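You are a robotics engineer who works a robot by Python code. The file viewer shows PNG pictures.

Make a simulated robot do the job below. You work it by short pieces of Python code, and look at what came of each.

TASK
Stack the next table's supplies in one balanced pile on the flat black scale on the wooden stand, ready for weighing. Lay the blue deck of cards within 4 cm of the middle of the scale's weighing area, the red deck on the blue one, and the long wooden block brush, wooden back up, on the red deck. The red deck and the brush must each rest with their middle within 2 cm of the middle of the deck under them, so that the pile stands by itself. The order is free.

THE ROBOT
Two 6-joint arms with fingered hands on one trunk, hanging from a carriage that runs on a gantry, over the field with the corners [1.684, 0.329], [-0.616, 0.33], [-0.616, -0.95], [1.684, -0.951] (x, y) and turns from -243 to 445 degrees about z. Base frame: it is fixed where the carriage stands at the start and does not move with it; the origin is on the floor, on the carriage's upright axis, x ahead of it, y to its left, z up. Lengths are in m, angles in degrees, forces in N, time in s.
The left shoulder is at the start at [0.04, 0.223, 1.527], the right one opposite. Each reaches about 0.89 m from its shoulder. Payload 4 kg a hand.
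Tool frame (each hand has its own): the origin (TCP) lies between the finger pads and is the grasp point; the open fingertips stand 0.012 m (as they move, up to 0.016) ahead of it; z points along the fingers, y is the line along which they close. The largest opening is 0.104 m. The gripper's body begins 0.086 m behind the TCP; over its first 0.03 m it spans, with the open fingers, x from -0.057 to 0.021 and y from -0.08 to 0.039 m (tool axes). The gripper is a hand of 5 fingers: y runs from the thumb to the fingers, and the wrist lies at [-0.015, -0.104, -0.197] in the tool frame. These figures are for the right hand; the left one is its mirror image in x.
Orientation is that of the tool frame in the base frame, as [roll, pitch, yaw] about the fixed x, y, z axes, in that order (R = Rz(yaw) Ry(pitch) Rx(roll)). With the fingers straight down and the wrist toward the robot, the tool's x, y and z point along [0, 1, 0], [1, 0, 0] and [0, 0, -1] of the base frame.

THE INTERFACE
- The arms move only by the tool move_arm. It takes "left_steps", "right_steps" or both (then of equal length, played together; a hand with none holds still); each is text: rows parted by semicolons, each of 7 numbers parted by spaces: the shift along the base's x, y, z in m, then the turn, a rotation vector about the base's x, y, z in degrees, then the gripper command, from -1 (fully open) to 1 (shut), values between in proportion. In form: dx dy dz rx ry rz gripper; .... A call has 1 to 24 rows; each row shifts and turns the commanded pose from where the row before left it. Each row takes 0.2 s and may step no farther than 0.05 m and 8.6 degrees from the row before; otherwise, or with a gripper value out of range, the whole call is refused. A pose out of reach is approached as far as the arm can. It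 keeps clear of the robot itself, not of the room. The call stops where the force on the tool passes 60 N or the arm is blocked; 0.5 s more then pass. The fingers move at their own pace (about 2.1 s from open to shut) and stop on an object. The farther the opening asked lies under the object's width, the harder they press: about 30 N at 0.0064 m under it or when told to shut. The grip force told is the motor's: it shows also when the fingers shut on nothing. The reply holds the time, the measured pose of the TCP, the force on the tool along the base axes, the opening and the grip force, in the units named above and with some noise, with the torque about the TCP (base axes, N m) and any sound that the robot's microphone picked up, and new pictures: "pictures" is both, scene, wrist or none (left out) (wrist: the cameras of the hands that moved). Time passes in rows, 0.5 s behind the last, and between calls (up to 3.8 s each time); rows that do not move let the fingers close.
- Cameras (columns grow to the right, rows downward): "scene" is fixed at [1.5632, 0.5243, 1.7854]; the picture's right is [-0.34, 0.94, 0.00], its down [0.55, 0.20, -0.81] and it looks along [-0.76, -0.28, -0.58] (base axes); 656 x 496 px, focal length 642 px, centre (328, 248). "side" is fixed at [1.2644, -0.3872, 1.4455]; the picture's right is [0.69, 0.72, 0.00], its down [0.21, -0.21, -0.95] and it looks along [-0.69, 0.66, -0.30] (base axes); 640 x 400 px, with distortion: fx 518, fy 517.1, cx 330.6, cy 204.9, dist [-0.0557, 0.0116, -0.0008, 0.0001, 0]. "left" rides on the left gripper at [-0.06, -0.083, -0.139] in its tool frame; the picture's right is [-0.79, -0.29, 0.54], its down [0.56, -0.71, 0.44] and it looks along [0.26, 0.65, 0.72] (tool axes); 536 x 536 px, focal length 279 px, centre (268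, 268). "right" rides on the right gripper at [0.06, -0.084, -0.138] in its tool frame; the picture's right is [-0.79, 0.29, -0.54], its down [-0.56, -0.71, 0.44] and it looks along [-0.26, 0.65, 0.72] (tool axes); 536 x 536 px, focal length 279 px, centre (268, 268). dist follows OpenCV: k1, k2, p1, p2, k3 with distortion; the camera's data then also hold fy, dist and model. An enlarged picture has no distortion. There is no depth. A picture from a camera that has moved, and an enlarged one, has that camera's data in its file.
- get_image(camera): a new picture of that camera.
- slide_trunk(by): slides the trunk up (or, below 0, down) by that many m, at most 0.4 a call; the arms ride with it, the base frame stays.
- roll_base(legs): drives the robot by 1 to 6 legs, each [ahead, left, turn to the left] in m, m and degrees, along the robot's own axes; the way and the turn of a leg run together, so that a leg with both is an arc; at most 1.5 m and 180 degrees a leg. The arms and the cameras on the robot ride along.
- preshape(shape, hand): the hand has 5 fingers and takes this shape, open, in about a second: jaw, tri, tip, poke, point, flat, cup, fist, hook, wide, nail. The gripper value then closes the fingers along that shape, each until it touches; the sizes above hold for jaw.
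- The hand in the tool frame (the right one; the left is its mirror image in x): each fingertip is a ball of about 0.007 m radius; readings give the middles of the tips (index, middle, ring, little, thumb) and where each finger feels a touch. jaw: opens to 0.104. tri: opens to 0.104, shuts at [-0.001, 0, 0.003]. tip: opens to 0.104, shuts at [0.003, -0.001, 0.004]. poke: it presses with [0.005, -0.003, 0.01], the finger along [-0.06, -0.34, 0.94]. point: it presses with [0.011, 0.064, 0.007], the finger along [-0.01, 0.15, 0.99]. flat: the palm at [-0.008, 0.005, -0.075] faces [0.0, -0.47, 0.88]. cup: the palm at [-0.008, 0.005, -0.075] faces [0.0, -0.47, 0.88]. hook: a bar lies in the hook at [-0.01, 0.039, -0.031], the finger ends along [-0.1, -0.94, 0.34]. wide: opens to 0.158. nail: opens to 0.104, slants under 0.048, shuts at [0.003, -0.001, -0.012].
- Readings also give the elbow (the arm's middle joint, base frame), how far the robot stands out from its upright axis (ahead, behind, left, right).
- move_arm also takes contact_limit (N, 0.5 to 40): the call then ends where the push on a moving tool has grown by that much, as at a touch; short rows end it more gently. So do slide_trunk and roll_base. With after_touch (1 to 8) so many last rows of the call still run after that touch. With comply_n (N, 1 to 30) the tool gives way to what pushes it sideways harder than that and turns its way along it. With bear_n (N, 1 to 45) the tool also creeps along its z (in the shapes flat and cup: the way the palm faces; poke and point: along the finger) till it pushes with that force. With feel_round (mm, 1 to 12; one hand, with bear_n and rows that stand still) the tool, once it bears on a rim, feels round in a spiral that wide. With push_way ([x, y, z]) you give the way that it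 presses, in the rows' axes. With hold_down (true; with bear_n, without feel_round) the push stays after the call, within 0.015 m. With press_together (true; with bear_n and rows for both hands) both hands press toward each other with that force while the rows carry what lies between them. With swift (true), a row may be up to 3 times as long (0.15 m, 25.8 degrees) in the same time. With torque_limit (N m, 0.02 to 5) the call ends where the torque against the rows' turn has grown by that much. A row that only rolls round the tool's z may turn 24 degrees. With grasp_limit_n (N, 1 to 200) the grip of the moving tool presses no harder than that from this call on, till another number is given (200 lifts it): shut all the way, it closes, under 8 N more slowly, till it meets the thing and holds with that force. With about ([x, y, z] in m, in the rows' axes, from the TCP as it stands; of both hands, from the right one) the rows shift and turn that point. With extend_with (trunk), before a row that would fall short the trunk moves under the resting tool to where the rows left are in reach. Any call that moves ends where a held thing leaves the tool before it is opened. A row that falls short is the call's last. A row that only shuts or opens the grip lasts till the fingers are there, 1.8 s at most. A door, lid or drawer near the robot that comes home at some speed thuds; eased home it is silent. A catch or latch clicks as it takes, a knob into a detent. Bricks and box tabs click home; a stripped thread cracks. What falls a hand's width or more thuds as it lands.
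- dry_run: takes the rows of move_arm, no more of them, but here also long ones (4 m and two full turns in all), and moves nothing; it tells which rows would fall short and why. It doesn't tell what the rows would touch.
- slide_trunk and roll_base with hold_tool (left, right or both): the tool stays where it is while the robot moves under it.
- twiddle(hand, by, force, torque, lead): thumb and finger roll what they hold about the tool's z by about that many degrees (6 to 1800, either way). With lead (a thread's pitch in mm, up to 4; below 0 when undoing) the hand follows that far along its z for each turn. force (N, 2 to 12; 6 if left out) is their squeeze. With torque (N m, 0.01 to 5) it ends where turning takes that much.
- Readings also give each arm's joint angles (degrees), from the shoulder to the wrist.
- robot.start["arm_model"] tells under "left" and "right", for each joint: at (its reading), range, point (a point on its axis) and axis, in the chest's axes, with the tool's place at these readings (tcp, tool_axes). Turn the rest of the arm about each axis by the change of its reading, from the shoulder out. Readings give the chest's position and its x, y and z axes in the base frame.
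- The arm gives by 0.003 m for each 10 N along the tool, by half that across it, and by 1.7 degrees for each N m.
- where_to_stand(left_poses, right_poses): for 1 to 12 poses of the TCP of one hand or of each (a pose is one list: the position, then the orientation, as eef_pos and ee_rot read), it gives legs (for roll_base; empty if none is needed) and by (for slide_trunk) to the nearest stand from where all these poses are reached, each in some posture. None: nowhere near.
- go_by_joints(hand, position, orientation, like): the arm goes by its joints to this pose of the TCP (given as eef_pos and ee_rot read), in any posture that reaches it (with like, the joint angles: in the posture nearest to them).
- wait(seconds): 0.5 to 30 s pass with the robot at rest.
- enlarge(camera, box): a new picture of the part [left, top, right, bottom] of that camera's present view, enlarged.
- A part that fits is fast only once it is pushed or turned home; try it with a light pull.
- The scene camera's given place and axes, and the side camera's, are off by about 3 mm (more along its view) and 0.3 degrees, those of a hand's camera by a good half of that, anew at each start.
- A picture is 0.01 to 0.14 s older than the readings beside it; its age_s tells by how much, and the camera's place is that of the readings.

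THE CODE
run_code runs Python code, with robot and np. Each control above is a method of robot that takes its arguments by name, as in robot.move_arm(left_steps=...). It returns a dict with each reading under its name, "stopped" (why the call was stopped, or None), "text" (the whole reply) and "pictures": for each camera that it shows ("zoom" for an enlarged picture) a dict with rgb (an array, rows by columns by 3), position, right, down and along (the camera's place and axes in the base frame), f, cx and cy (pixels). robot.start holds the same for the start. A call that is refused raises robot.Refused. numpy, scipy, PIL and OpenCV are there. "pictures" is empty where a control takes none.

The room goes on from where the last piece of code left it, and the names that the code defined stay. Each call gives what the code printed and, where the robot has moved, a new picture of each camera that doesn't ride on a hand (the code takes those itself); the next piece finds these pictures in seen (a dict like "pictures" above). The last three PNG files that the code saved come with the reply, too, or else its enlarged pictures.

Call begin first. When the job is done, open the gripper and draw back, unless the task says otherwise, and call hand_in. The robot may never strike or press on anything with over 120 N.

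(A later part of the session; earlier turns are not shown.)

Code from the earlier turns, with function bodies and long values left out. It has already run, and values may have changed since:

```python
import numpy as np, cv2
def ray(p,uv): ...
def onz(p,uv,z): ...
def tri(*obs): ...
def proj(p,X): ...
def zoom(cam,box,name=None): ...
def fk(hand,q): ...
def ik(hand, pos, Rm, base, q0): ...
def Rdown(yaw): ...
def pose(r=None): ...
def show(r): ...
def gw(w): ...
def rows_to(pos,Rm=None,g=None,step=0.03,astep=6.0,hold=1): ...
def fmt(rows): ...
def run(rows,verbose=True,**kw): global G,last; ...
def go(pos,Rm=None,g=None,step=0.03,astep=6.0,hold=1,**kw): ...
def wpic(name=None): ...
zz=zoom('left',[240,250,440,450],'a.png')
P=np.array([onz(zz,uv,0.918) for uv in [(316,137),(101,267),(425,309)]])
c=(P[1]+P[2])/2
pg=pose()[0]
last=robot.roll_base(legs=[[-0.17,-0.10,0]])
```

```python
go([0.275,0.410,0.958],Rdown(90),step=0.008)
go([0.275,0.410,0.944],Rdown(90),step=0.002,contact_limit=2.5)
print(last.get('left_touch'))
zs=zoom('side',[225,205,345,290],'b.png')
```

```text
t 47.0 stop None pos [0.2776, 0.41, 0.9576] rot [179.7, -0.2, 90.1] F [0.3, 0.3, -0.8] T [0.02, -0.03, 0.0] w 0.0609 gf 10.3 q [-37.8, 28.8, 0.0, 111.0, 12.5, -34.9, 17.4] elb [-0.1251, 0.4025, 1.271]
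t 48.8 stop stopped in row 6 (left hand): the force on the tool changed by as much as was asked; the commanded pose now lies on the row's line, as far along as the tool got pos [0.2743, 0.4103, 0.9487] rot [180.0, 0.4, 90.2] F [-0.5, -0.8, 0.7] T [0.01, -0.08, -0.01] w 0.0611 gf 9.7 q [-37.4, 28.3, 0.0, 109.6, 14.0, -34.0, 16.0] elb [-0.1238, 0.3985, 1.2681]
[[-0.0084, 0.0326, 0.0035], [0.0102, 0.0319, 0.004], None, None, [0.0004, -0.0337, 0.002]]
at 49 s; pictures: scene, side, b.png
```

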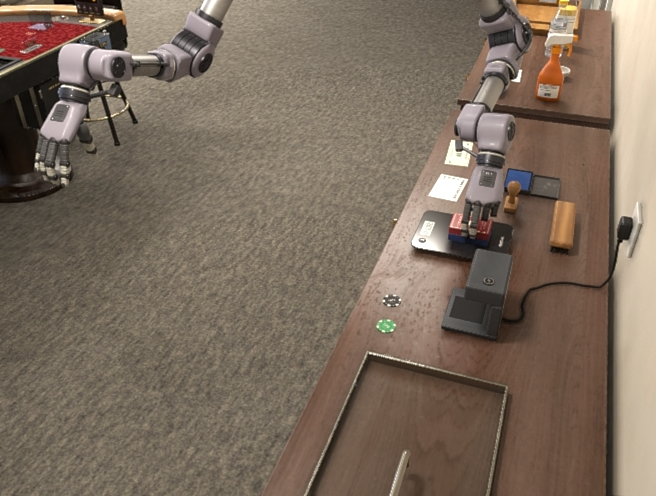

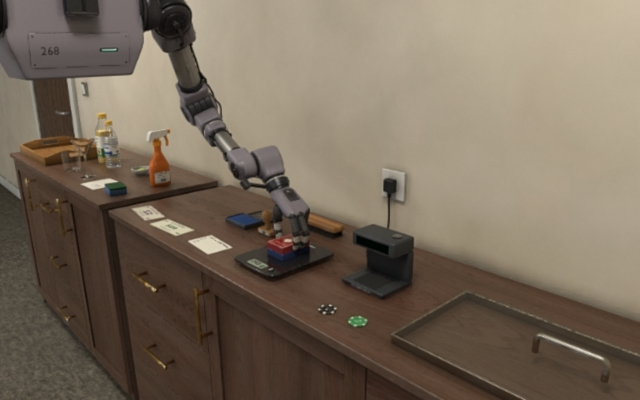

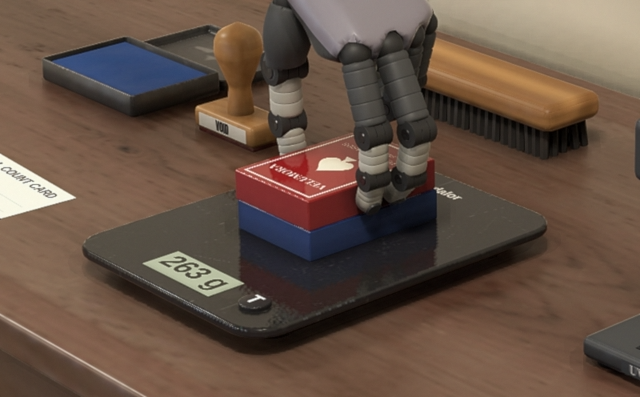

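```python
run([np.r_[np.zeros(6),gw(0.088)]]*3)
go([0.275,0.41,0.99],Rdown(90),step=0.012)
go([0.28,0.39,1.03],Rdown(90),step=0.02)
w14=wpic('a.png')
zs=zoom('side',[225,205,345,290],'b.png')
q0=last['left_joint angles']
T={'start':([0.28,0.39,1.03],90),'place':([0.275,0.41,0.985],90),'mid':([0.24,0.52,1.04],135),'brush':([0.161,0.615,0.925],180),'brushH':([0.161,0.615,1.04],180)}
for base in [(0,0.016,0,1.527),(0,0.016,0,1.58),(0,0.08,0,1.56),(0.0,0.08,15,1.56),(-0.05,0.1,0,1.55),(0.05,0.05,25,1.55)]:
    print(base)
    for k,(p,y) in T.items():
        q,e,pts=ik('left',np.array(p),Rdown(y),base,q0)
        print('  ',k,q.round(0),round(e,4),'elbow',pts[3].round(3),'wrist',pts[5].round(3))
```

```text
t 50.5 stop None pos [0.2742, 0.4104, 0.9485] rot [-179.9, 0.4, 90.2] F [-0.4, 0.4, 0.4] T [0.02, -0.03, 0.02] w 0.0891 gf 0.1 q [-37.3, 28.2, 0.0, 109.6, 14.0, -34.1, 16.0] elb [-0.1238, 0.3985, 1.2681]
t 51.8 stop None pos [0.2738, 0.4081, 0.9926] rot [-179.6, 0.0, 89.7] F [-0.2, 0.1, -0.7] T [0.0, -0.01, 0.01] w 0.0891 gf 0.0 q [-41.5, 34.3, 0.0, 117.5, 11.4, -37.7, 24.3] elb [-0.1324, 0.4308, 1.2922]
t 52.8 stop None pos [0.2805, 0.3905, 1.0293] rot [179.9, -0.2, 89.7] F [-0.5, -1.0, -0.6] T [0.02, -0.02, -0.02] w 0.0891 gf 0.0 q [-42.8, 36.0, 0.0, 125.0, 8.8, -43.4, 28.7] elb [-0.1295, 0.4387, 1.3023]
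(0, 0.016, 0, 1.527)
   start [-44.  36.   0. 125.   8. -43.  30.] 0.0 elbow [-0.13   0.441  1.304] wrist [0.175 0.405 1.227]
   place [-41.  33.   0. 116.  11. -36.  24.] 0.0 elbow [-0.128  0.427  1.291] wrist [0.17  0.425 1.182]
   mid [-62.  65.   0. 118. -13. -52. 114.] 0.0 elbow [-0.075  0.55   1.431] wrist [0.155 0.457 1.237]
   brush [-40.  38.   0.  91.  -6. -61. 116.] 0.0 elbow [-0.109  0.452  1.299] wrist [0.146 0.511 1.122]
   brushH [-66.  72.   0. 115.   7. -71. 148.] 0.0172 elbow [-0.045  0.566  1.456] wrist [0.156 0.496 1.221]
(0, 0.016, 0, 1.58)
   start [-39.  27.   0. 116.  10. -39.  18.] 0.0 elbow [-0.128  0.395  1.321] wrist [0.175 0.405 1.227]
   place [-36.  26.   0. 106.  14. -32.  13.] 0.0 elbow [-0.118  0.389  1.312] wrist [0.17  0.425 1.182]
   mid [-46.  42.   0. 109. -12. -48.  87.] 0.0 elbow [-0.125  0.468  1.381] wrist [0.155 0.457 1.237]
   brush [-31.  31.   0.  77. -12. -53. 113.] 0.0 elbow [-0.088  0.415  1.312] wrist [0.146 0.511 1.122]
   brushH [-53.  53.   0. 106.   2. -66. 129.] 0.0 elbow [-0.105  0.515  1.431] wrist [0.146 0.511 1.237]
(0, 0.08, 0, 1.56)
   start [-37.  12.   0. 123.   4. -50.   8.] 0.0 elbow [-0.137  0.372  1.271] wrist [0.175 0.405 1.227]
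   place [-36.  14.   0. 114.   6. -41.   9.] 0.0 elbow [-0.131  0.387  1.272] wrist [0.17  0.425 1.182]
   mid [-44.  29.   0. 119. -16. -57.  76.] 0.0 elbow [-0.147  0.471  1.323] wrist [0.155 0.457 1.237]
   brush [-35.  25.   0.  90. -17. -62. 113.] 0.0 elbow [-0.115  0.451  1.289] wrist [0.146 0.511 1.122]
   brushH [-52.  45.   0. 116.  -4. -78. 125.] 0.0 elbow [-0.131  0.547  1.386] wrist [0.146 0.511 1.237]
(0.0, 0.08, 15, 1.56)
   start [-21.  -4.   0. 119.   8. -62. -19.] 0.0 elbow [-0.105  0.257  1.229] wrist [0.176 0.405 1.227]
   place [-21.   1.   0. 110.  12. -54. -18.] 0.0 elbow [-0.112  0.287  1.228] wrist [0.171 0.425 1.182]
   mid [-23.  10.   0. 115. -13. -61.  40.] 0.0 elbow [-0.136  0.337  1.237] wrist [0.155 0.457 1.237]
   brush [-18.  15.   0.  84. -25. -61.  92.] 0.0 elbow [-0.114  0.375  1.235] wrist [0.146 0.511 1.122]
   brushH [-24.  23.   0. 110. -16. -81.  88.] 0.0 elbow [-0.152  0.411  1.259] wrist [0.146 0.511 1.237]
(-0.05, 0.1, 0, 1.55)
   start [-27.   5.   0. 121.   3. -58.   3.] 0.0 elbow [-0.137  0.355  1.231] wrist [0.176 0.405 1.227]
   place [-27.   9.   0. 113.   5. -48.   5.] 0.0 elbow [-0.139  0.377  1.234] wrist [0.171 0.425 1.182]
   mid [-33.  22.   0. 118. -15. -65.  65.] 0.0 elbow [-0.158  0.45   1.265] wrist [0.155 0.457 1.237]
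   brush [-28.  22.   0.  91. -18. -68. 108.] 0.0 elbow [-0.134  0.453  1.255] wrist [0.146 0.511 1.122]
   brushH [-39.  37.   0. 116.  -6. -86. 113.] 0.0 elbow [-0.159  0.53   1.317] wrist [0.146 0.511 1.237]
(0.05, 0.05, 25, 1.55)
   start [-20.  -4.   0. 121.  13. -68. -29.] 0.0 elbow [-0.077  0.212  1.216] wrist [0.176 0.405 1.227]
   place [-19.   1.   0. 112.  18. -60. -29.] 0.0 elbow [-0.087  0.241  1.215] wrist [0.171 0.425 1.182]
   mid [-20.  10.   0. 115.  -7. -62.  28.] 0.0 elbow [-0.11   0.286  1.22 ] wrist [0.156 0.457 1.237]
   brush [-14.  15.   0.  83. -24. -58.  81.] 0.0 elbow [-0.09   0.328  1.22 ] wrist [0.146 0.511 1.122]
   brushH [-18.  22.   0. 108. -15. -78.  76.] 0.0 elbow [-0.128  0.355  1.238] wrist [0.146 0.511 1.237]
at 53 s; pictures: scene, side, a.png, b.png
```

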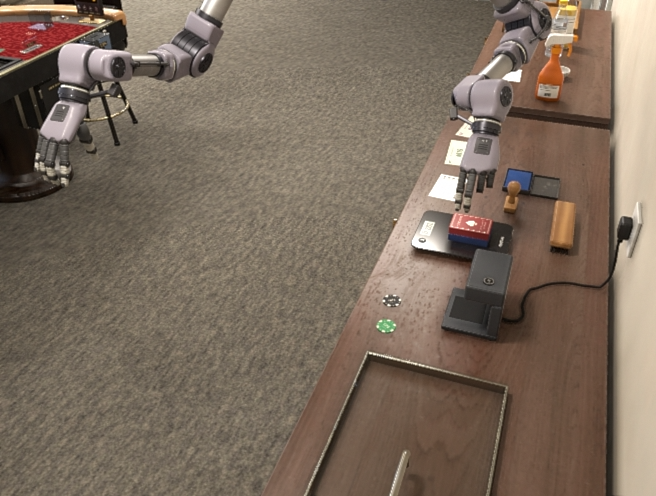

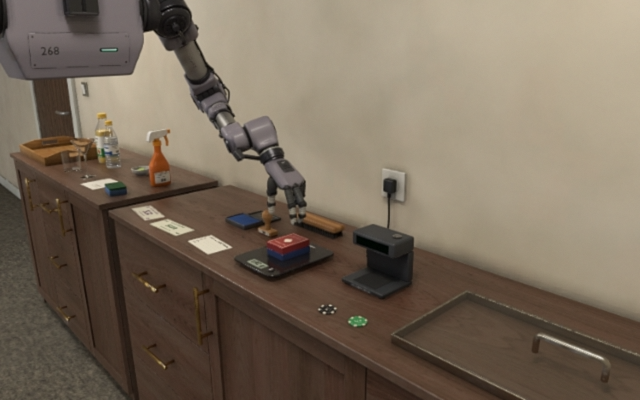

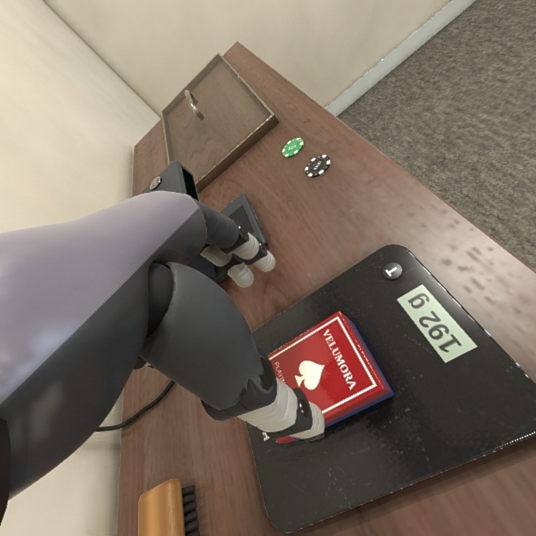

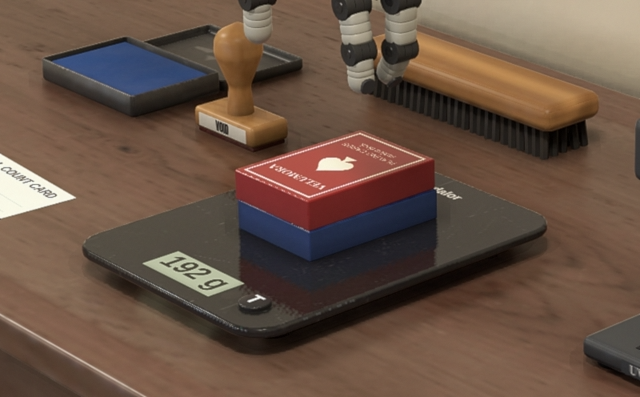

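```python
last=robot.slide_trunk(by=0.05); show(last)
go([0.24,0.48,1.05],Rdown(135),step=0.02,astep=5)
go([0.17,0.53,1.05],Rdown(180),step=0.02,astep=5)
w15=wpic('a.png')
go([0.161,0.60,1.02],Rdown(180),step=0.015,astep=5)
print(last['stands out'])
w16=wpic('b.png')
```

```text
t 54.0 stop None pos [0.282, 0.3922, 1.0805] rot [179.8, 0.0, 90.0] F [0.1, -0.6, -0.4] T [0.02, 0.04, -0.03] w 0.0891 gf 0.0 q [-43.0, 36.3, 0.0, 125.1, 8.6, -43.3, 29.5] elb [-0.1286, 0.4415, 1.3537]
t 56.4 stop None pos [0.2407, 0.4794, 1.048] rot [179.9, -0.1, 134.9] F [-0.1, -0.1, 0.2] T [0.0, 0.0, 0.0] w 0.0891 gf 0.0 q [-44.3, 34.0, 0.0, 115.2, -14.3, -54.2, 79.7] elb [-0.1406, 0.4295, 1.3515]
t 59.0 stop None pos [0.1671, 0.5295, 1.0488] rot [179.9, -0.1, -179.9] F [-0.1, 0.3, -0.2] T [0.0, 0.0, -0.02] w 0.0891 gf 0.0 q [-45.9, 36.6, 0.0, 115.8, -8.9, -80.5, 117.1] elb [-0.1406, 0.4434, 1.3609]
t 60.9 stop None pos [0.1618, 0.6017, 1.0221] rot [179.9, -0.1, -179.9] F [1.0, 0.9, -0.2] T [0.0, 0.02, 0.02] w 0.0891 gf 0.0 q [-46.8, 45.9, 0.0, 103.7, -1.7, -68.1, 122.1] elb [-0.1192, 0.483, 1.3906]
[0.668, 0.192, 0.66, 0.487]
at 61 s; pictures: scene, side, a.png, b.png
```

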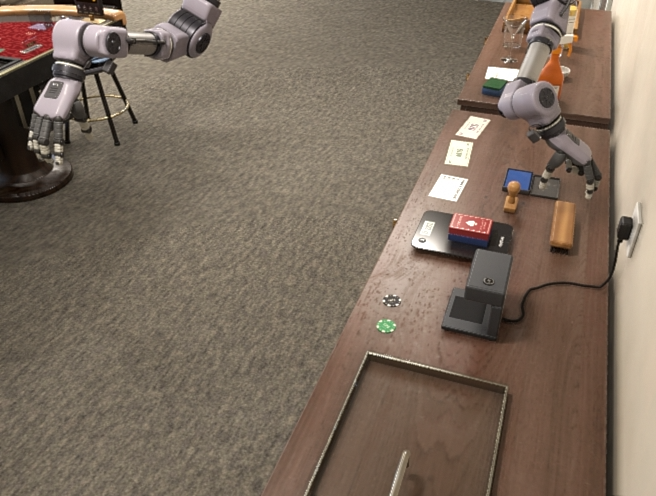

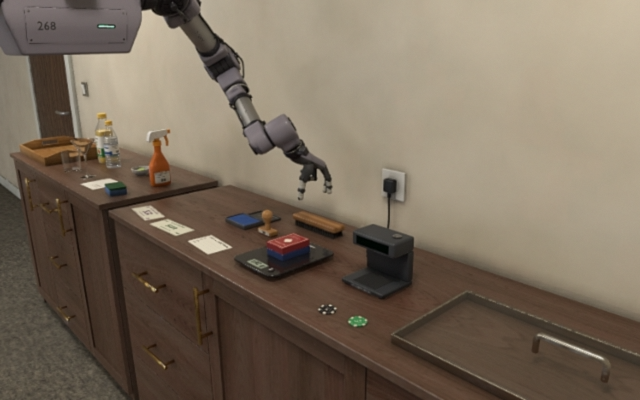

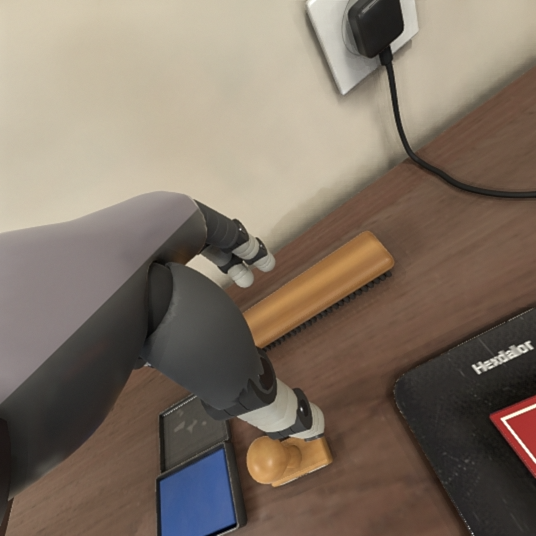

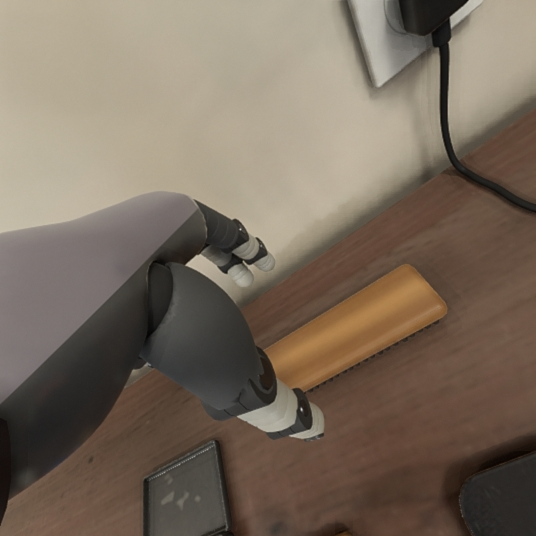

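```python
z16=zoom('left',[250,220,470,440],'a.png')
go([0.075,0.59,1.03],Rdown(180),step=0.02,astep=5)
w17=wpic('b.png')
z17=zoom('left',[250,220,536,506],'c.png')
```

```text
t 62.4 stop None pos [0.0751, 0.5898, 1.0288] rot [-179.7, 0.3, -179.9] F [0.5, -0.2, -0.8] T [-0.05, -0.01, 0.01] w 0.0891 gf 0.0 q [-66.6, 51.4, 0.0, 108.3, -8.3, -60.6, 140.5] elb [-0.1467, 0.507, 1.4644]
at 62 s; pictures: scene, side, a.png, b.png, c.png
```

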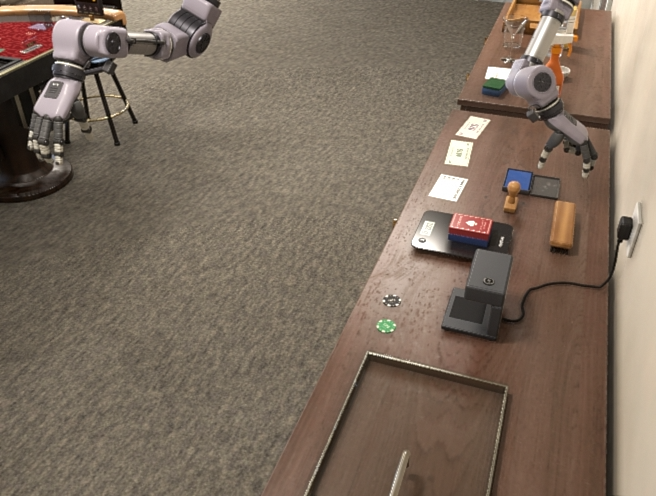

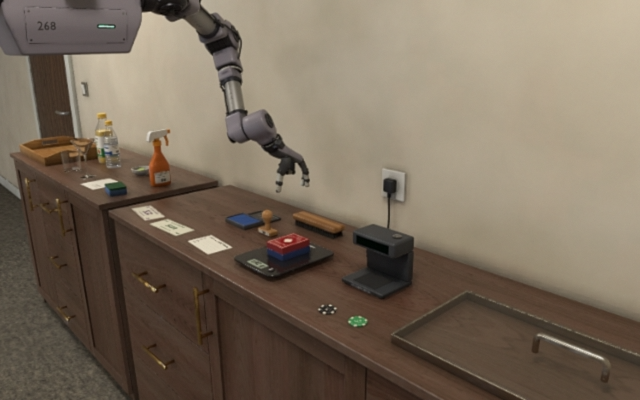

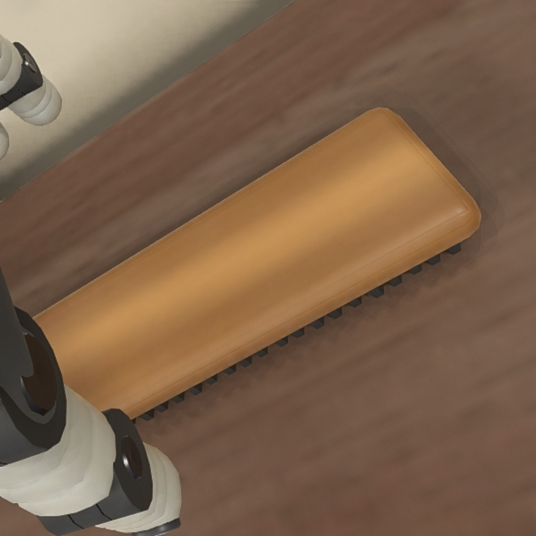

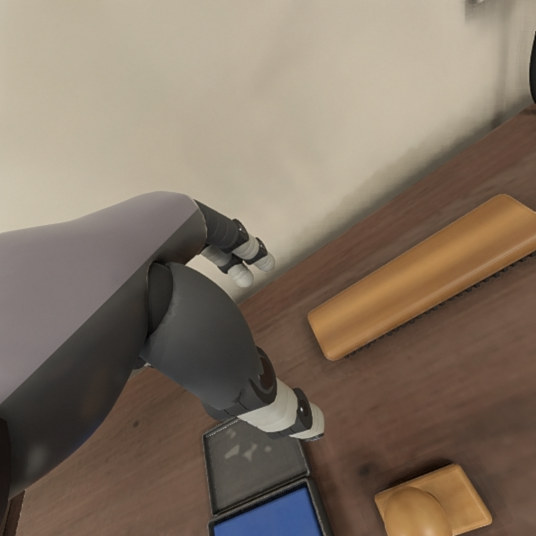

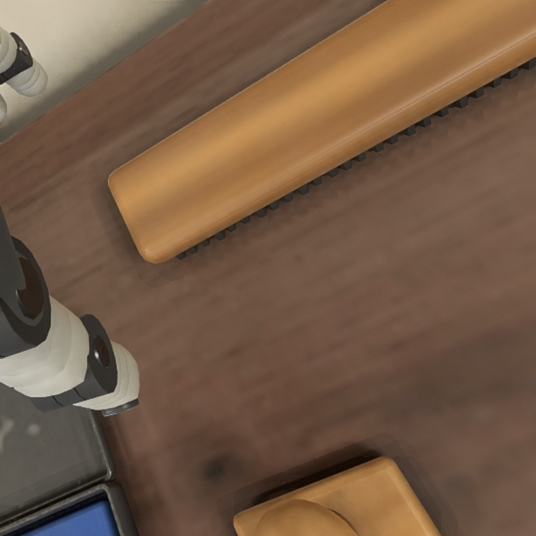

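```python
print('right end',[onz(z16,uv,0.933) for uv in [(405,122),(440,163),(472,198)]])
print('left end',[onz(z17,uv,0.933) for uv in [(111,192),(124,222),(139,252)]])
print('far edge',[onz(z16,uv,0.935) for uv in [(360,117),(200,215),(40,314)]],[onz(z17,uv,0.935) for uv in [(125,165),(380,3)]])
print('near edge',[onz(z16,uv,0.922) for uv in [(460,241),(300,326),(140,414)]],[onz(z17,uv,0.922) for uv in [(175,257),(530,61)]])
print('bristle',onz(z16,(461,250),0.9),onz(z17,(180,259),0.9))
```

```text
right end [array([0.2597, 0.6286, 0.933 ]), array([0.2594, 0.6108, 0.933 ]), array([0.2596, 0.5966, 0.933 ])]
left end [array([0.0696, 0.6289, 0.933 ]), array([0.0693, 0.6117, 0.933 ]), array([0.0698, 0.5955, 0.933 ])]
far edge [array([0.2497, 0.6376, 0.935 ]), array([0.1855, 0.6376, 0.935 ]), array([0.1114, 0.6373, 0.935 ])] [array([0.0828, 0.6366, 0.935 ]), array([0.218 , 0.6382, 0.935 ])]
near edge [array([0.2504, 0.5908, 0.922 ]), array([0.1948, 0.5911, 0.922 ]), array([0.1305, 0.5906, 0.922 ])] [array([0.0815, 0.5893, 0.922 ]), array([0.2415, 0.5896, 0.922 ])]
bristle [0.2512 0.5948 0.9   ] [0.0785 0.5947 0.9   ]
at 62 s; pictures: none, as the robot has not moved
```

```python
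go([0.1646,0.613,1.0],Rdown(180),g=gw(0.075),step=0.02)
go([0.1646,0.6145,0.96],Rdown(180),step=0.012)
go([0.1646,0.6145,0.932],Rdown(180),step=0.005,contact_limit=3)
print(last['left_fingertips'],last.get('left_touch'))
w18=wpic('a.png')
zs=zoom('side',[280,190,355,247],'b.png')
zc=zoom('scene',[520,180,610,262],'c.png')
```

```text
t 64.0 stop None pos [0.165, 0.6139, 1.002] rot [180.0, -0.2, 179.7] F [0.4, -0.1, 0.6] T [0.0, -0.01, -0.01] w 0.0772 gf 0.1 q [-42.9, 42.9, 0.0, 97.5, -2.8, -64.4, 118.4] elb [-0.1159, 0.4702, 1.3721]
t 65.2 stop None pos [0.1633, 0.615, 0.959] rot [180.0, 0.2, -179.7] F [0.6, 0.6, 0.2] T [0.02, -0.04, -0.04] w 0.0776 gf 0.0 q [-36.0, 35.5, 0.0, 87.3, -7.8, -59.2, 114.2] elb [-0.1044, 0.4386, 1.3329]
t 66.9 stop None pos [0.1677, 0.6121, 0.9323] rot [-180.0, 0.3, 179.7] F [0.1, -0.2, -0.3] T [-0.03, -0.01, -0.03] w 0.0776 gf 0.1 q [-31.6, 31.5, 0.0, 80.3, -11.1, -55.3, 112.1] elb [-0.0907, 0.4162, 1.3116]
[[-0.0102, 0.0445, 0.0043], [0.0105, 0.0448, 0.0042], [0.0253, -0.0063, -0.056], [0.0413, -0.0089, -0.0615], [-0.0001, -0.0468, 0.0027]] None
at 67 s; pictures: scene, side, a.png, b.png, c.png
```

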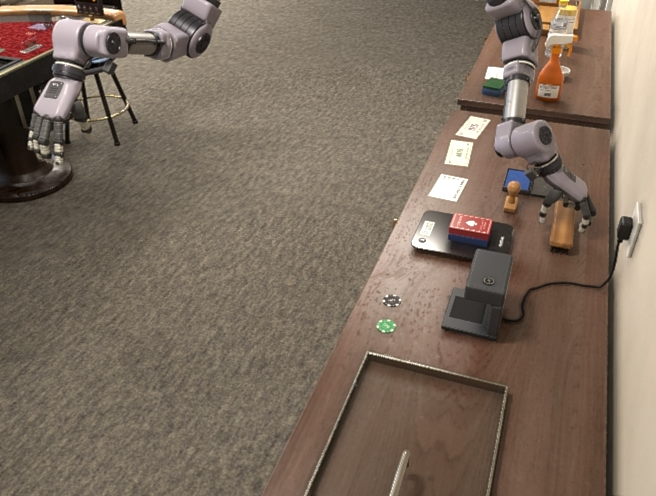

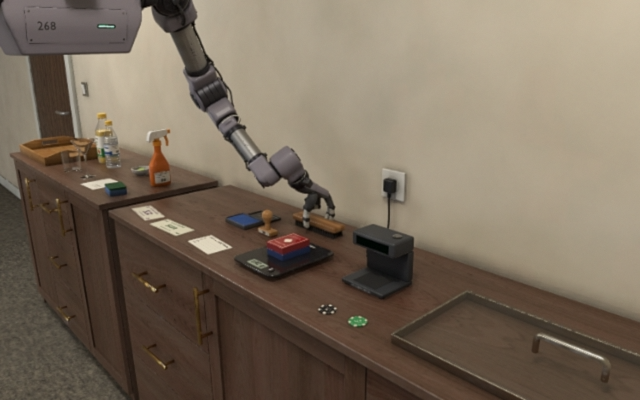

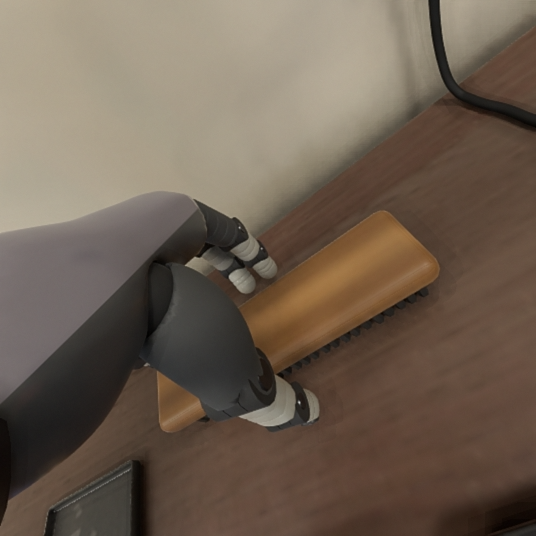

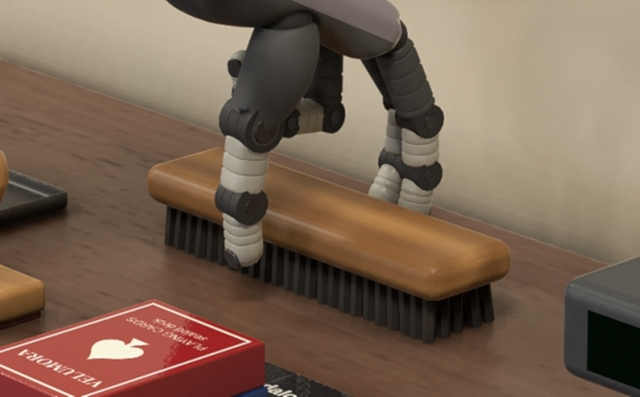

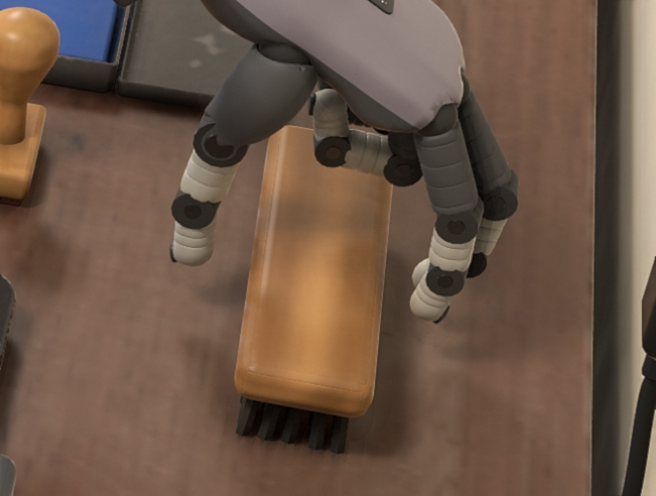

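```python
go([0.1648,0.6148,0.932],Rdown(180))
run([np.r_[np.zeros(6),gw(0.035)]]*3,grasp_limit_n=12)
print(last['left_fingertips'],last.get('left_touch'))
pg=pose()[0]
w19=wpic()
if 0.038<last['left_gripper_width']<0.052:
    go([pg[0],pg[1],0.96],Rdown(180),step=0.007)
    print(last.get('left_touch'))
w20=wpic('a.png')
zs=zoom('side',[280,185,355,242],'b.png')
zc=zoom('scene',[520,175,610,257],'c.png')
```

```text
t 67.5 stop None pos [0.1647, 0.6144, 0.9307] rot [-179.8, -0.4, -179.8] F [-0.1, -0.8, -0.3] T [0.0, 0.02, 0.01] w 0.0776 gf 0.0 q [-31.6, 31.7, 0.0, 79.9, -10.5, -55.6, 112.0] elb [-0.0885, 0.4183, 1.3105]
t 69.4 stop None pos [0.1648, 0.6144, 0.9308] rot [-179.9, -0.4, -179.8] F [-0.6, 0.6, 0.3] T [0.02, -0.01, -0.01] w 0.0436 gf 12.1 q [-31.5, 31.7, 0.0, 79.9, -10.5, -55.6, 112.0] elb [-0.0903, 0.4185, 1.3111]
[[-0.0084, 0.0276, 0.0032], [0.0102, 0.0282, 0.0048], [0.027, -0.0066, -0.0627], [0.0417, -0.0092, -0.0676], [-0.0003, -0.0324, 0.0038]] [[-0.0085, 0.0232, 0.0036], [0.0101, 0.0225, 0.0039], None, None, [0.0005, -0.0271, 0.0038]]
t 70.8 stop None pos [0.1629, 0.6154, 0.9619] rot [179.9, 0.2, 179.7] F [-0.8, 0.0, -1.1] T [0.0, 0.01, -0.02] w 0.0434 gf 11.5 q [-36.9, 36.1, 0.0, 88.1, -7.6, -59.0, 114.5] elb [-0.105, 0.4406, 1.3365]
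[[-0.0078, 0.023, 0.0043], [0.0103, 0.0234, 0.0044], None, None, [0.0001, -0.0263, 0.0026]]
at 71 s; pictures: scene, side, a.png, b.png, c.png
```

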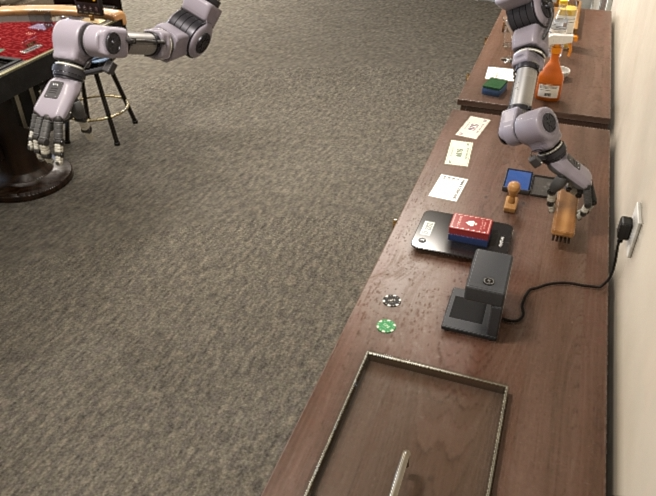

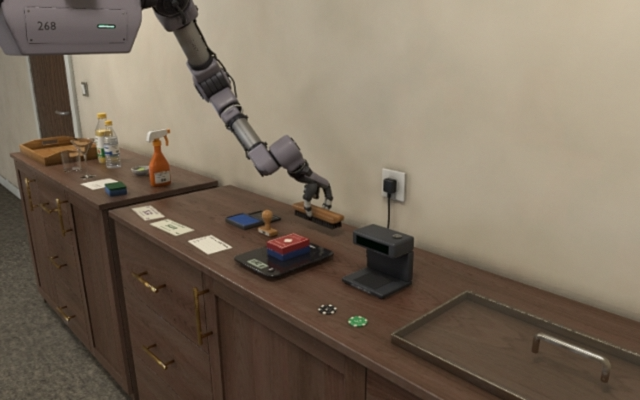

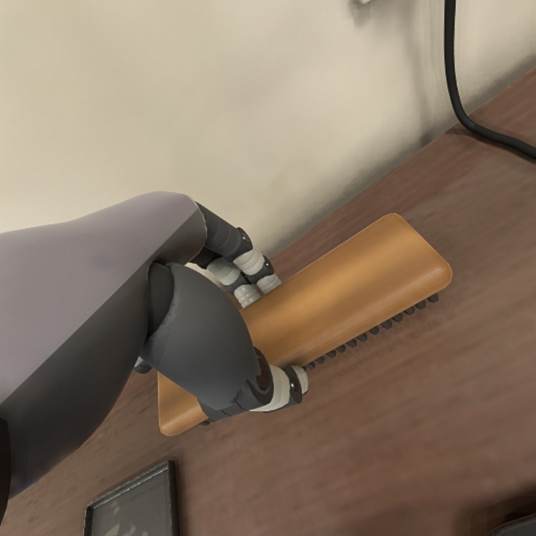

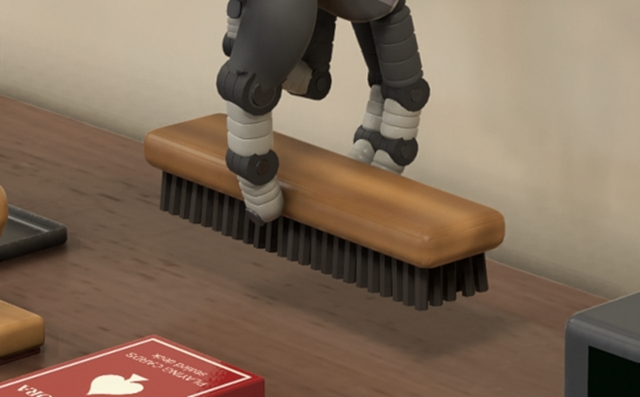

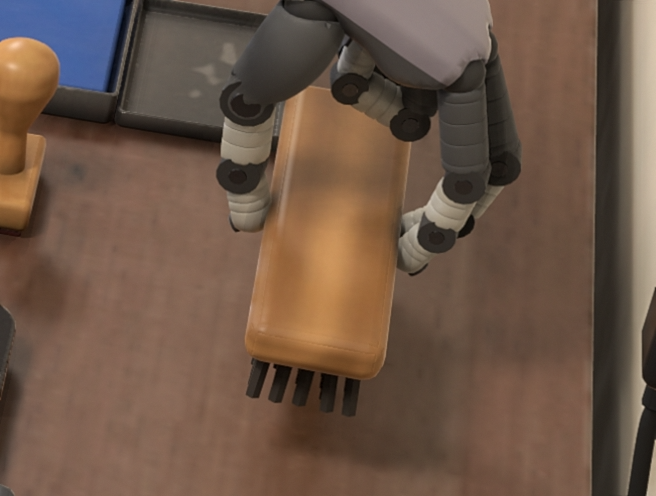

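```python
go([0.17,0.605,1.04],Rdown(180),step=0.012)
go([0.24,0.50,1.04],Rdown(155),step=0.015,astep=4)
go([0.275,0.41,1.04],Rdown(90),step=0.015,astep=4)
print(last.get('left_touch'))
go([0.275,0.41,1.002],Rdown(90),step=0.008)
print(last.get('left_touch'))
w21=wpic('a.png')
zs=zoom('side',[225,195,345,285],'b.png')
zc=zoom('scene',[410,170,530,280],'c.png')
```

```text
t 72.6 stop None pos [0.1699, 0.6052, 1.0381] rot [179.9, 0.2, -179.9] F [-0.5, 0.3, -1.6] T [0.03, -0.01, -0.04] w 0.0434 gf 12.6 q [-49.4, 50.9, 0.0, 106.6, 1.2, -69.2, 125.8] elb [-0.1061, 0.5054, 1.4116]
t 74.8 stop None pos [0.2416, 0.4998, 1.0421] rot [179.9, -0.2, 155.3] F [-0.3, -0.5, -1.8] T [0.03, 0.0, 0.0] w 0.0426 gf 11.9 q [-37.5, 29.8, 0.0, 112.1, -14.8, -67.9, 90.2] elb [-0.1218, 0.4083, 1.3203]
t 78.6 stop None pos [0.2755, 0.4097, 1.0417] rot [179.9, -0.3, 90.0] F [-0.3, 0.6, -1.4] T [0.02, 0.0, 0.0] w 0.0426 gf 12.4 q [-41.3, 34.1, 0.0, 117.1, 10.8, -37.3, 24.7] elb [-0.1271, 0.4302, 1.3423]
[[-0.0081, 0.0232, 0.0041], [0.0102, 0.0229, 0.0047], None, None, [-0.0001, -0.0266, 0.0029]]
t 80.1 stop None pos [0.2738, 0.4083, 1.0004] rot [-180.0, -0.1, 89.5] F [-1.0, 0.6, -0.8] T [0.02, 0.04, 0.0] w 0.0416 gf 11.8 q [-37.7, 28.2, 0.0, 110.0, 13.4, -34.1, 15.7] elb [-0.1242, 0.402, 1.3189]
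[[-0.0081, 0.0226, 0.0049], [0.0105, 0.0234, 0.0057], None, None, [0.0011, -0.0262, 0.0029]]
at 80 s; pictures: scene, side, a.png, b.png, c.png
```

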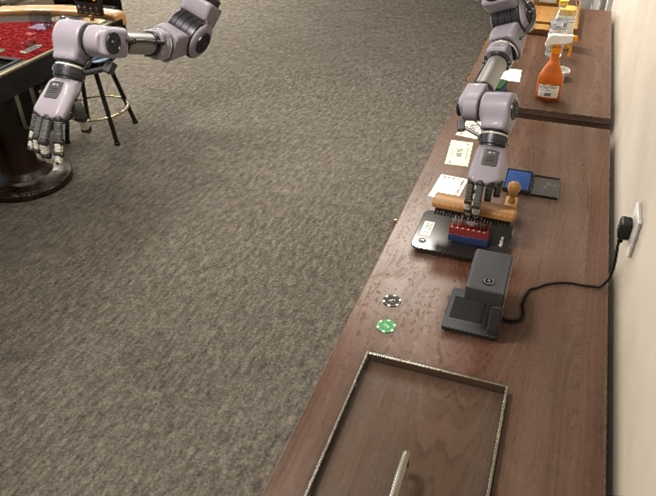

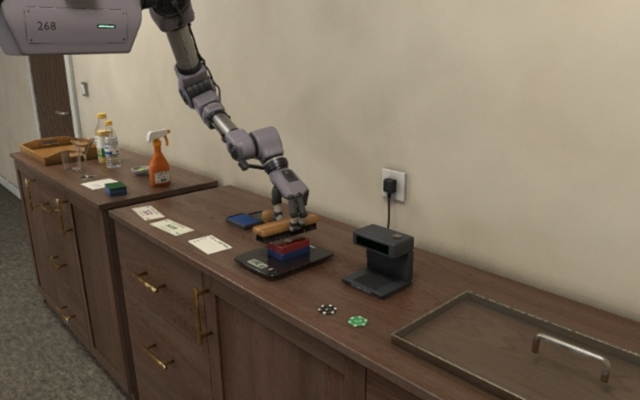

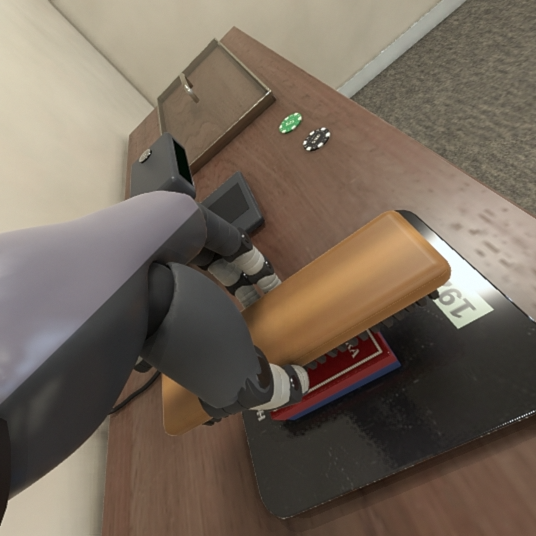

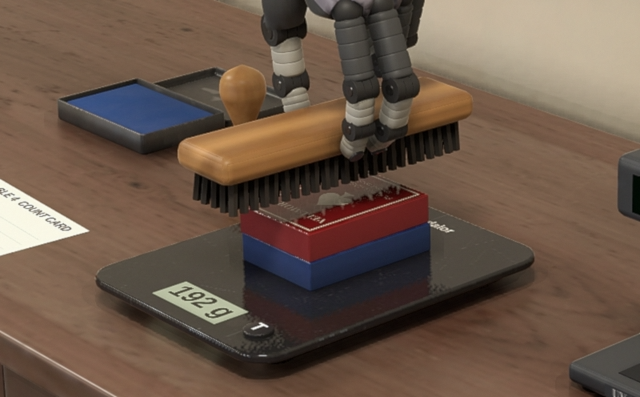

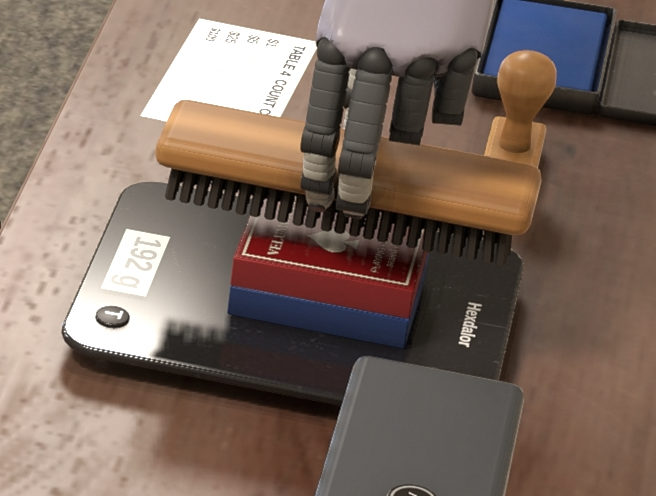

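```python
go([0.275,0.410,0.993],Rdown(90),step=0.004)
go([0.275,0.410,0.978],Rdown(90),step=0.002,contact_limit=2.5)
print(last.get('left_touch'))
zs=zoom('side',[225,195,345,285],'b.png')
zc=zoom('scene',[410,170,530,280],'c.png')
```

```text
t 81.0 stop None pos [0.2739, 0.4104, 0.9932] rot [179.9, 0.4, 90.1] F [-0.1, -0.4, -0.4] T [0.05, -0.02, 0.0] w 0.0416 gf 11.7 q [-36.9, 27.7, 0.0, 108.2, 14.2, -33.1, 15.0] elb [-0.1206, 0.3967, 1.3101]
t 82.7 stop stopped in row 6 (left hand): the force on the tool changed by as much as was asked; the commanded pose now lies on the row's line, as far along as the tool got pos [0.2755, 0.412, 0.9855] rot [179.9, -0.1, 90.2] F [-0.4, -0.4, 0.9] T [0.01, -0.03, 0.01] w 0.0415 gf 11.9 q [-35.8, 26.3, 0.0, 106.7, 13.9, -33.0, 13.4] elb [-0.1216, 0.3899, 1.3084]
[[-0.0075, 0.0226, 0.004], [0.0101, 0.023, 0.0052], None, None, [-0.0006, -0.0271, 0.0027]]
at 83 s; pictures: scene, side, b.png, c.png
```

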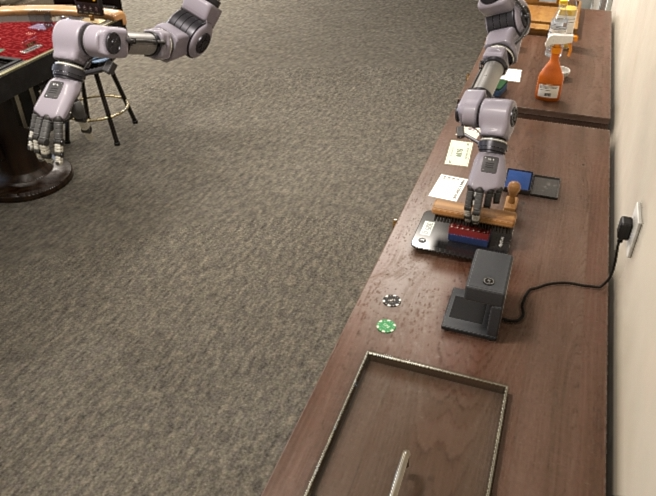

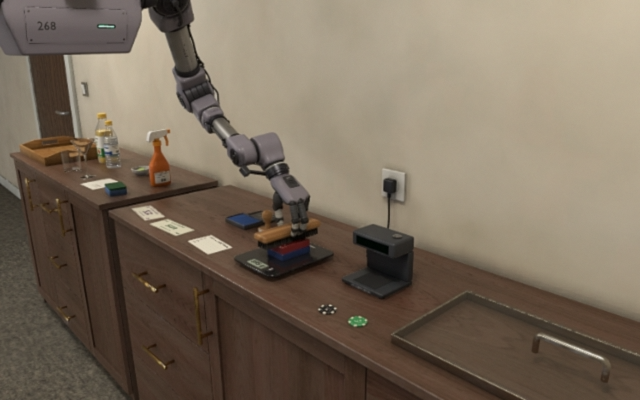

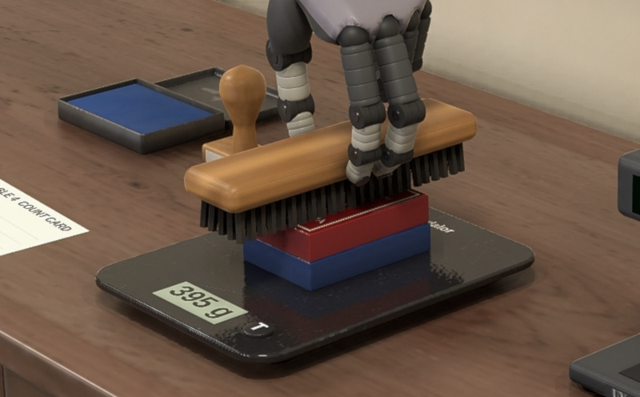

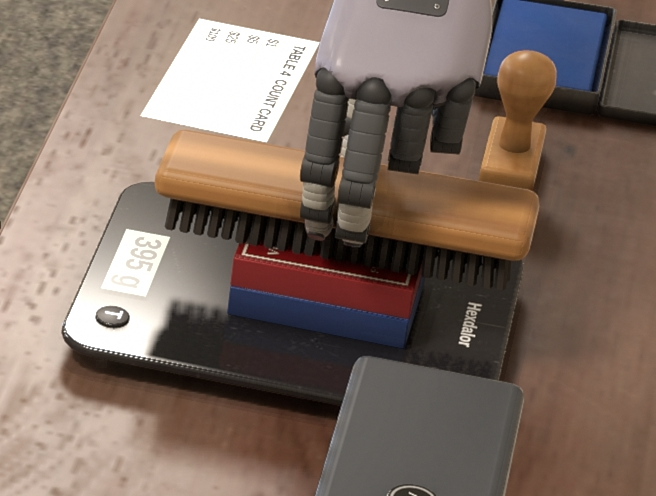

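```python
run([np.r_[np.zeros(6),gw(0.06)]]*2)
run([np.r_[np.zeros(6),gw(0.085)]]*2)
print(last.get('left_touch'))
go([0.2755,0.411,1.04],Rdown(90),step=0.01)
go([0.27,0.39,1.09],Rdown(90),step=0.02,g=-1)
w22=wpic()
go([0.27,0.29,1.10],Rdown(90),step=0.02)
last=robot.wait(seconds=3)
w23=wpic('a.png')
zs=zoom('side',[225,195,345,285],'b.png')
zc=zoom('scene',[410,170,530,280],'c.png')
```

```text
t 84.3 stop None pos [0.2754, 0.412, 0.9853] rot [-180.0, -0.1, 90.2] F [-0.3, -0.7, 0.4] T [0.0, 0.0, 0.01] w 0.0612 gf 0.0 q [-35.8, 26.3, 0.0, 106.7, 14.0, -33.1, 13.3] elb [-0.1216, 0.3899, 1.3084]
t 85.3 stop None pos [0.2753, 0.412, 0.9853] rot [-180.0, -0.1, 90.2] F [0.0, -0.7, 0.6] T [-0.02, 0.0, -0.01] w 0.087 gf 0.0 q [-35.8, 26.3, 0.0, 106.7, 14.0, -33.1, 13.3] elb [-0.1216, 0.3899, 1.3084]
None
t 87.0 stop None pos [0.2766, 0.4087, 1.0414] rot [-180.0, -0.1, 90.2] F [-0.4, 1.2, 0.4] T [-0.02, 0.05, 0.0] w 0.087 gf 0.1 q [-41.1, 33.8, 0.0, 117.3, 10.8, -37.8, 24.5] elb [-0.1267, 0.4301, 1.3398]
t 88.0 stop None pos [0.2685, 0.3904, 1.0883] rot [-179.8, 0.6, 90.1] F [-0.7, -0.2, -0.9] T [0.0, -0.01, -0.01] w 0.0976 gf 0.0 q [-46.8, 39.8, 0.0, 127.1, 6.7, -42.0, 34.9] elb [-0.1355, 0.4579, 1.3724]
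t 90.0 stop None pos [0.2713, 0.2894, 1.1003] rot [-180.0, -0.4, 89.5] F [0.4, 0.8, -0.2] T [-0.01, 0.0, 0.02] w 0.0976 gf 0.0 q [-36.6, 1.3, 0.0, 135.0, 0.5, -61.4, 0.2] elb [-0.1455, 0.2437, 1.2832]
at 94 s; pictures: scene, side, a.png, b.png, c.png
```

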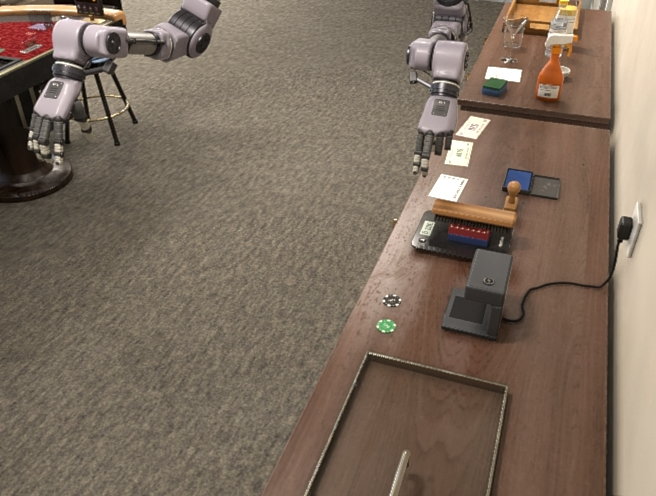

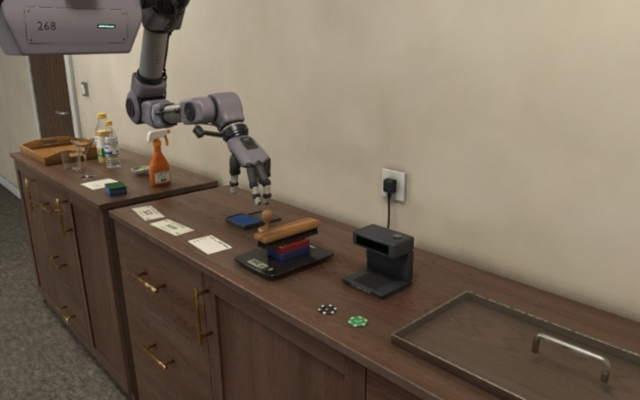

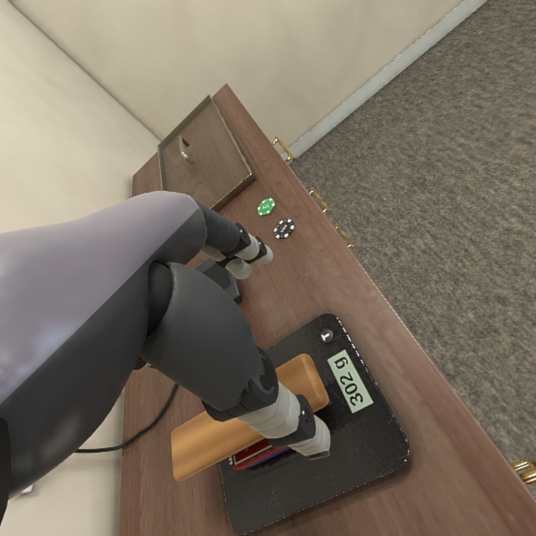

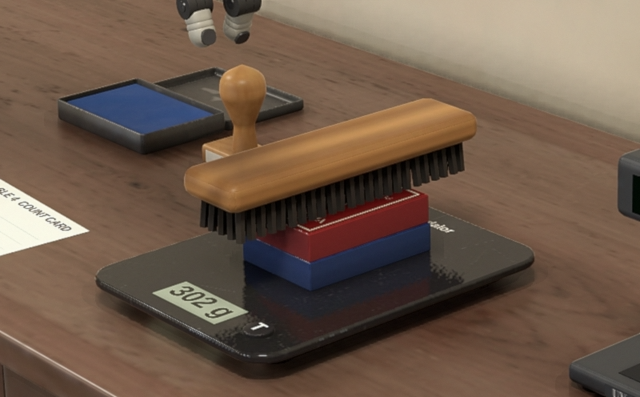

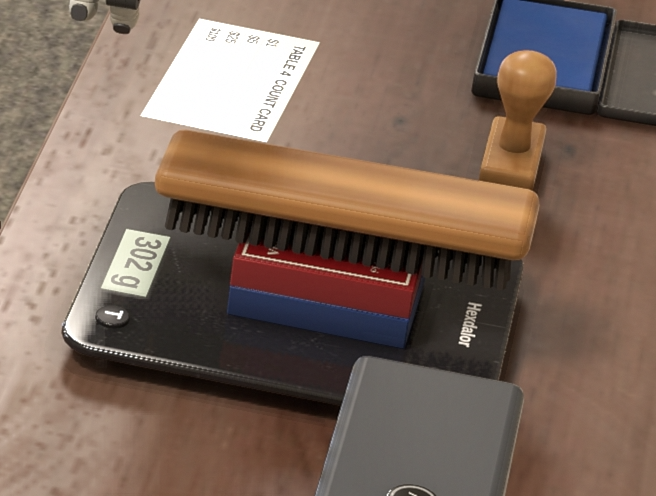

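```python
# offsets from the fixed cameras, all in the same (slightly biased) frame
b1=tri((zc,(230,287)),(zs,(311,262)))[0]; b2=tri((zc,(410,318)),(zs,(429,222)))[0]
r1=tri((zc,(232,256)),(zs,(310,235)))[0]; r2=tri((zc,(415,288)),(zs,(428,194)))[0]
h1=tri((zc,(166,227)),(zs,(239,241)))[0]; h2=tri((zc,(503,286)),(zs,(464,171)))[0]
print('blue',(b1+b2)/2-[0.033,0,0],'red',(r1+r2)/2-[0.033,0,0],'brush',(h1+h2)/2-[0.02,0,0],np.linalg.norm(h1-h2))
print('brush ends (hand cam)',onz(w23,(173,455),0.987),onz(w23,(320,377),0.987))
go([0.30,0.20,1.12],Rdown(90),step=0.02)
last=robot.wait(seconds=2)
zs=zoom('side',[190,185,440,340],'b.png')
```

```text
blue [0.2656 0.4147 0.9339] red [0.2655 0.4142 0.952 ] brush [0.2634 0.4161 0.953 ] 0.17311542845638306
brush ends (hand cam) [0.2741 0.5064 0.987 ] [0.2702 0.3141 0.987 ]
t 97.2 stop None pos [0.2787, 0.2616, 1.1065] rot [-180.0, -0.4, 89.6] F [0.0, -0.8, -0.6] T [-0.01, 0.0, 0.01] w 0.0976 gf 0.0 q [-33.7, -9.7, 0.0, 135.5, -3.5, -64.6, -8.4] elb [-0.1229, 0.1812, 1.2772]
at 100 s; pictures: scene, side, b.png
```

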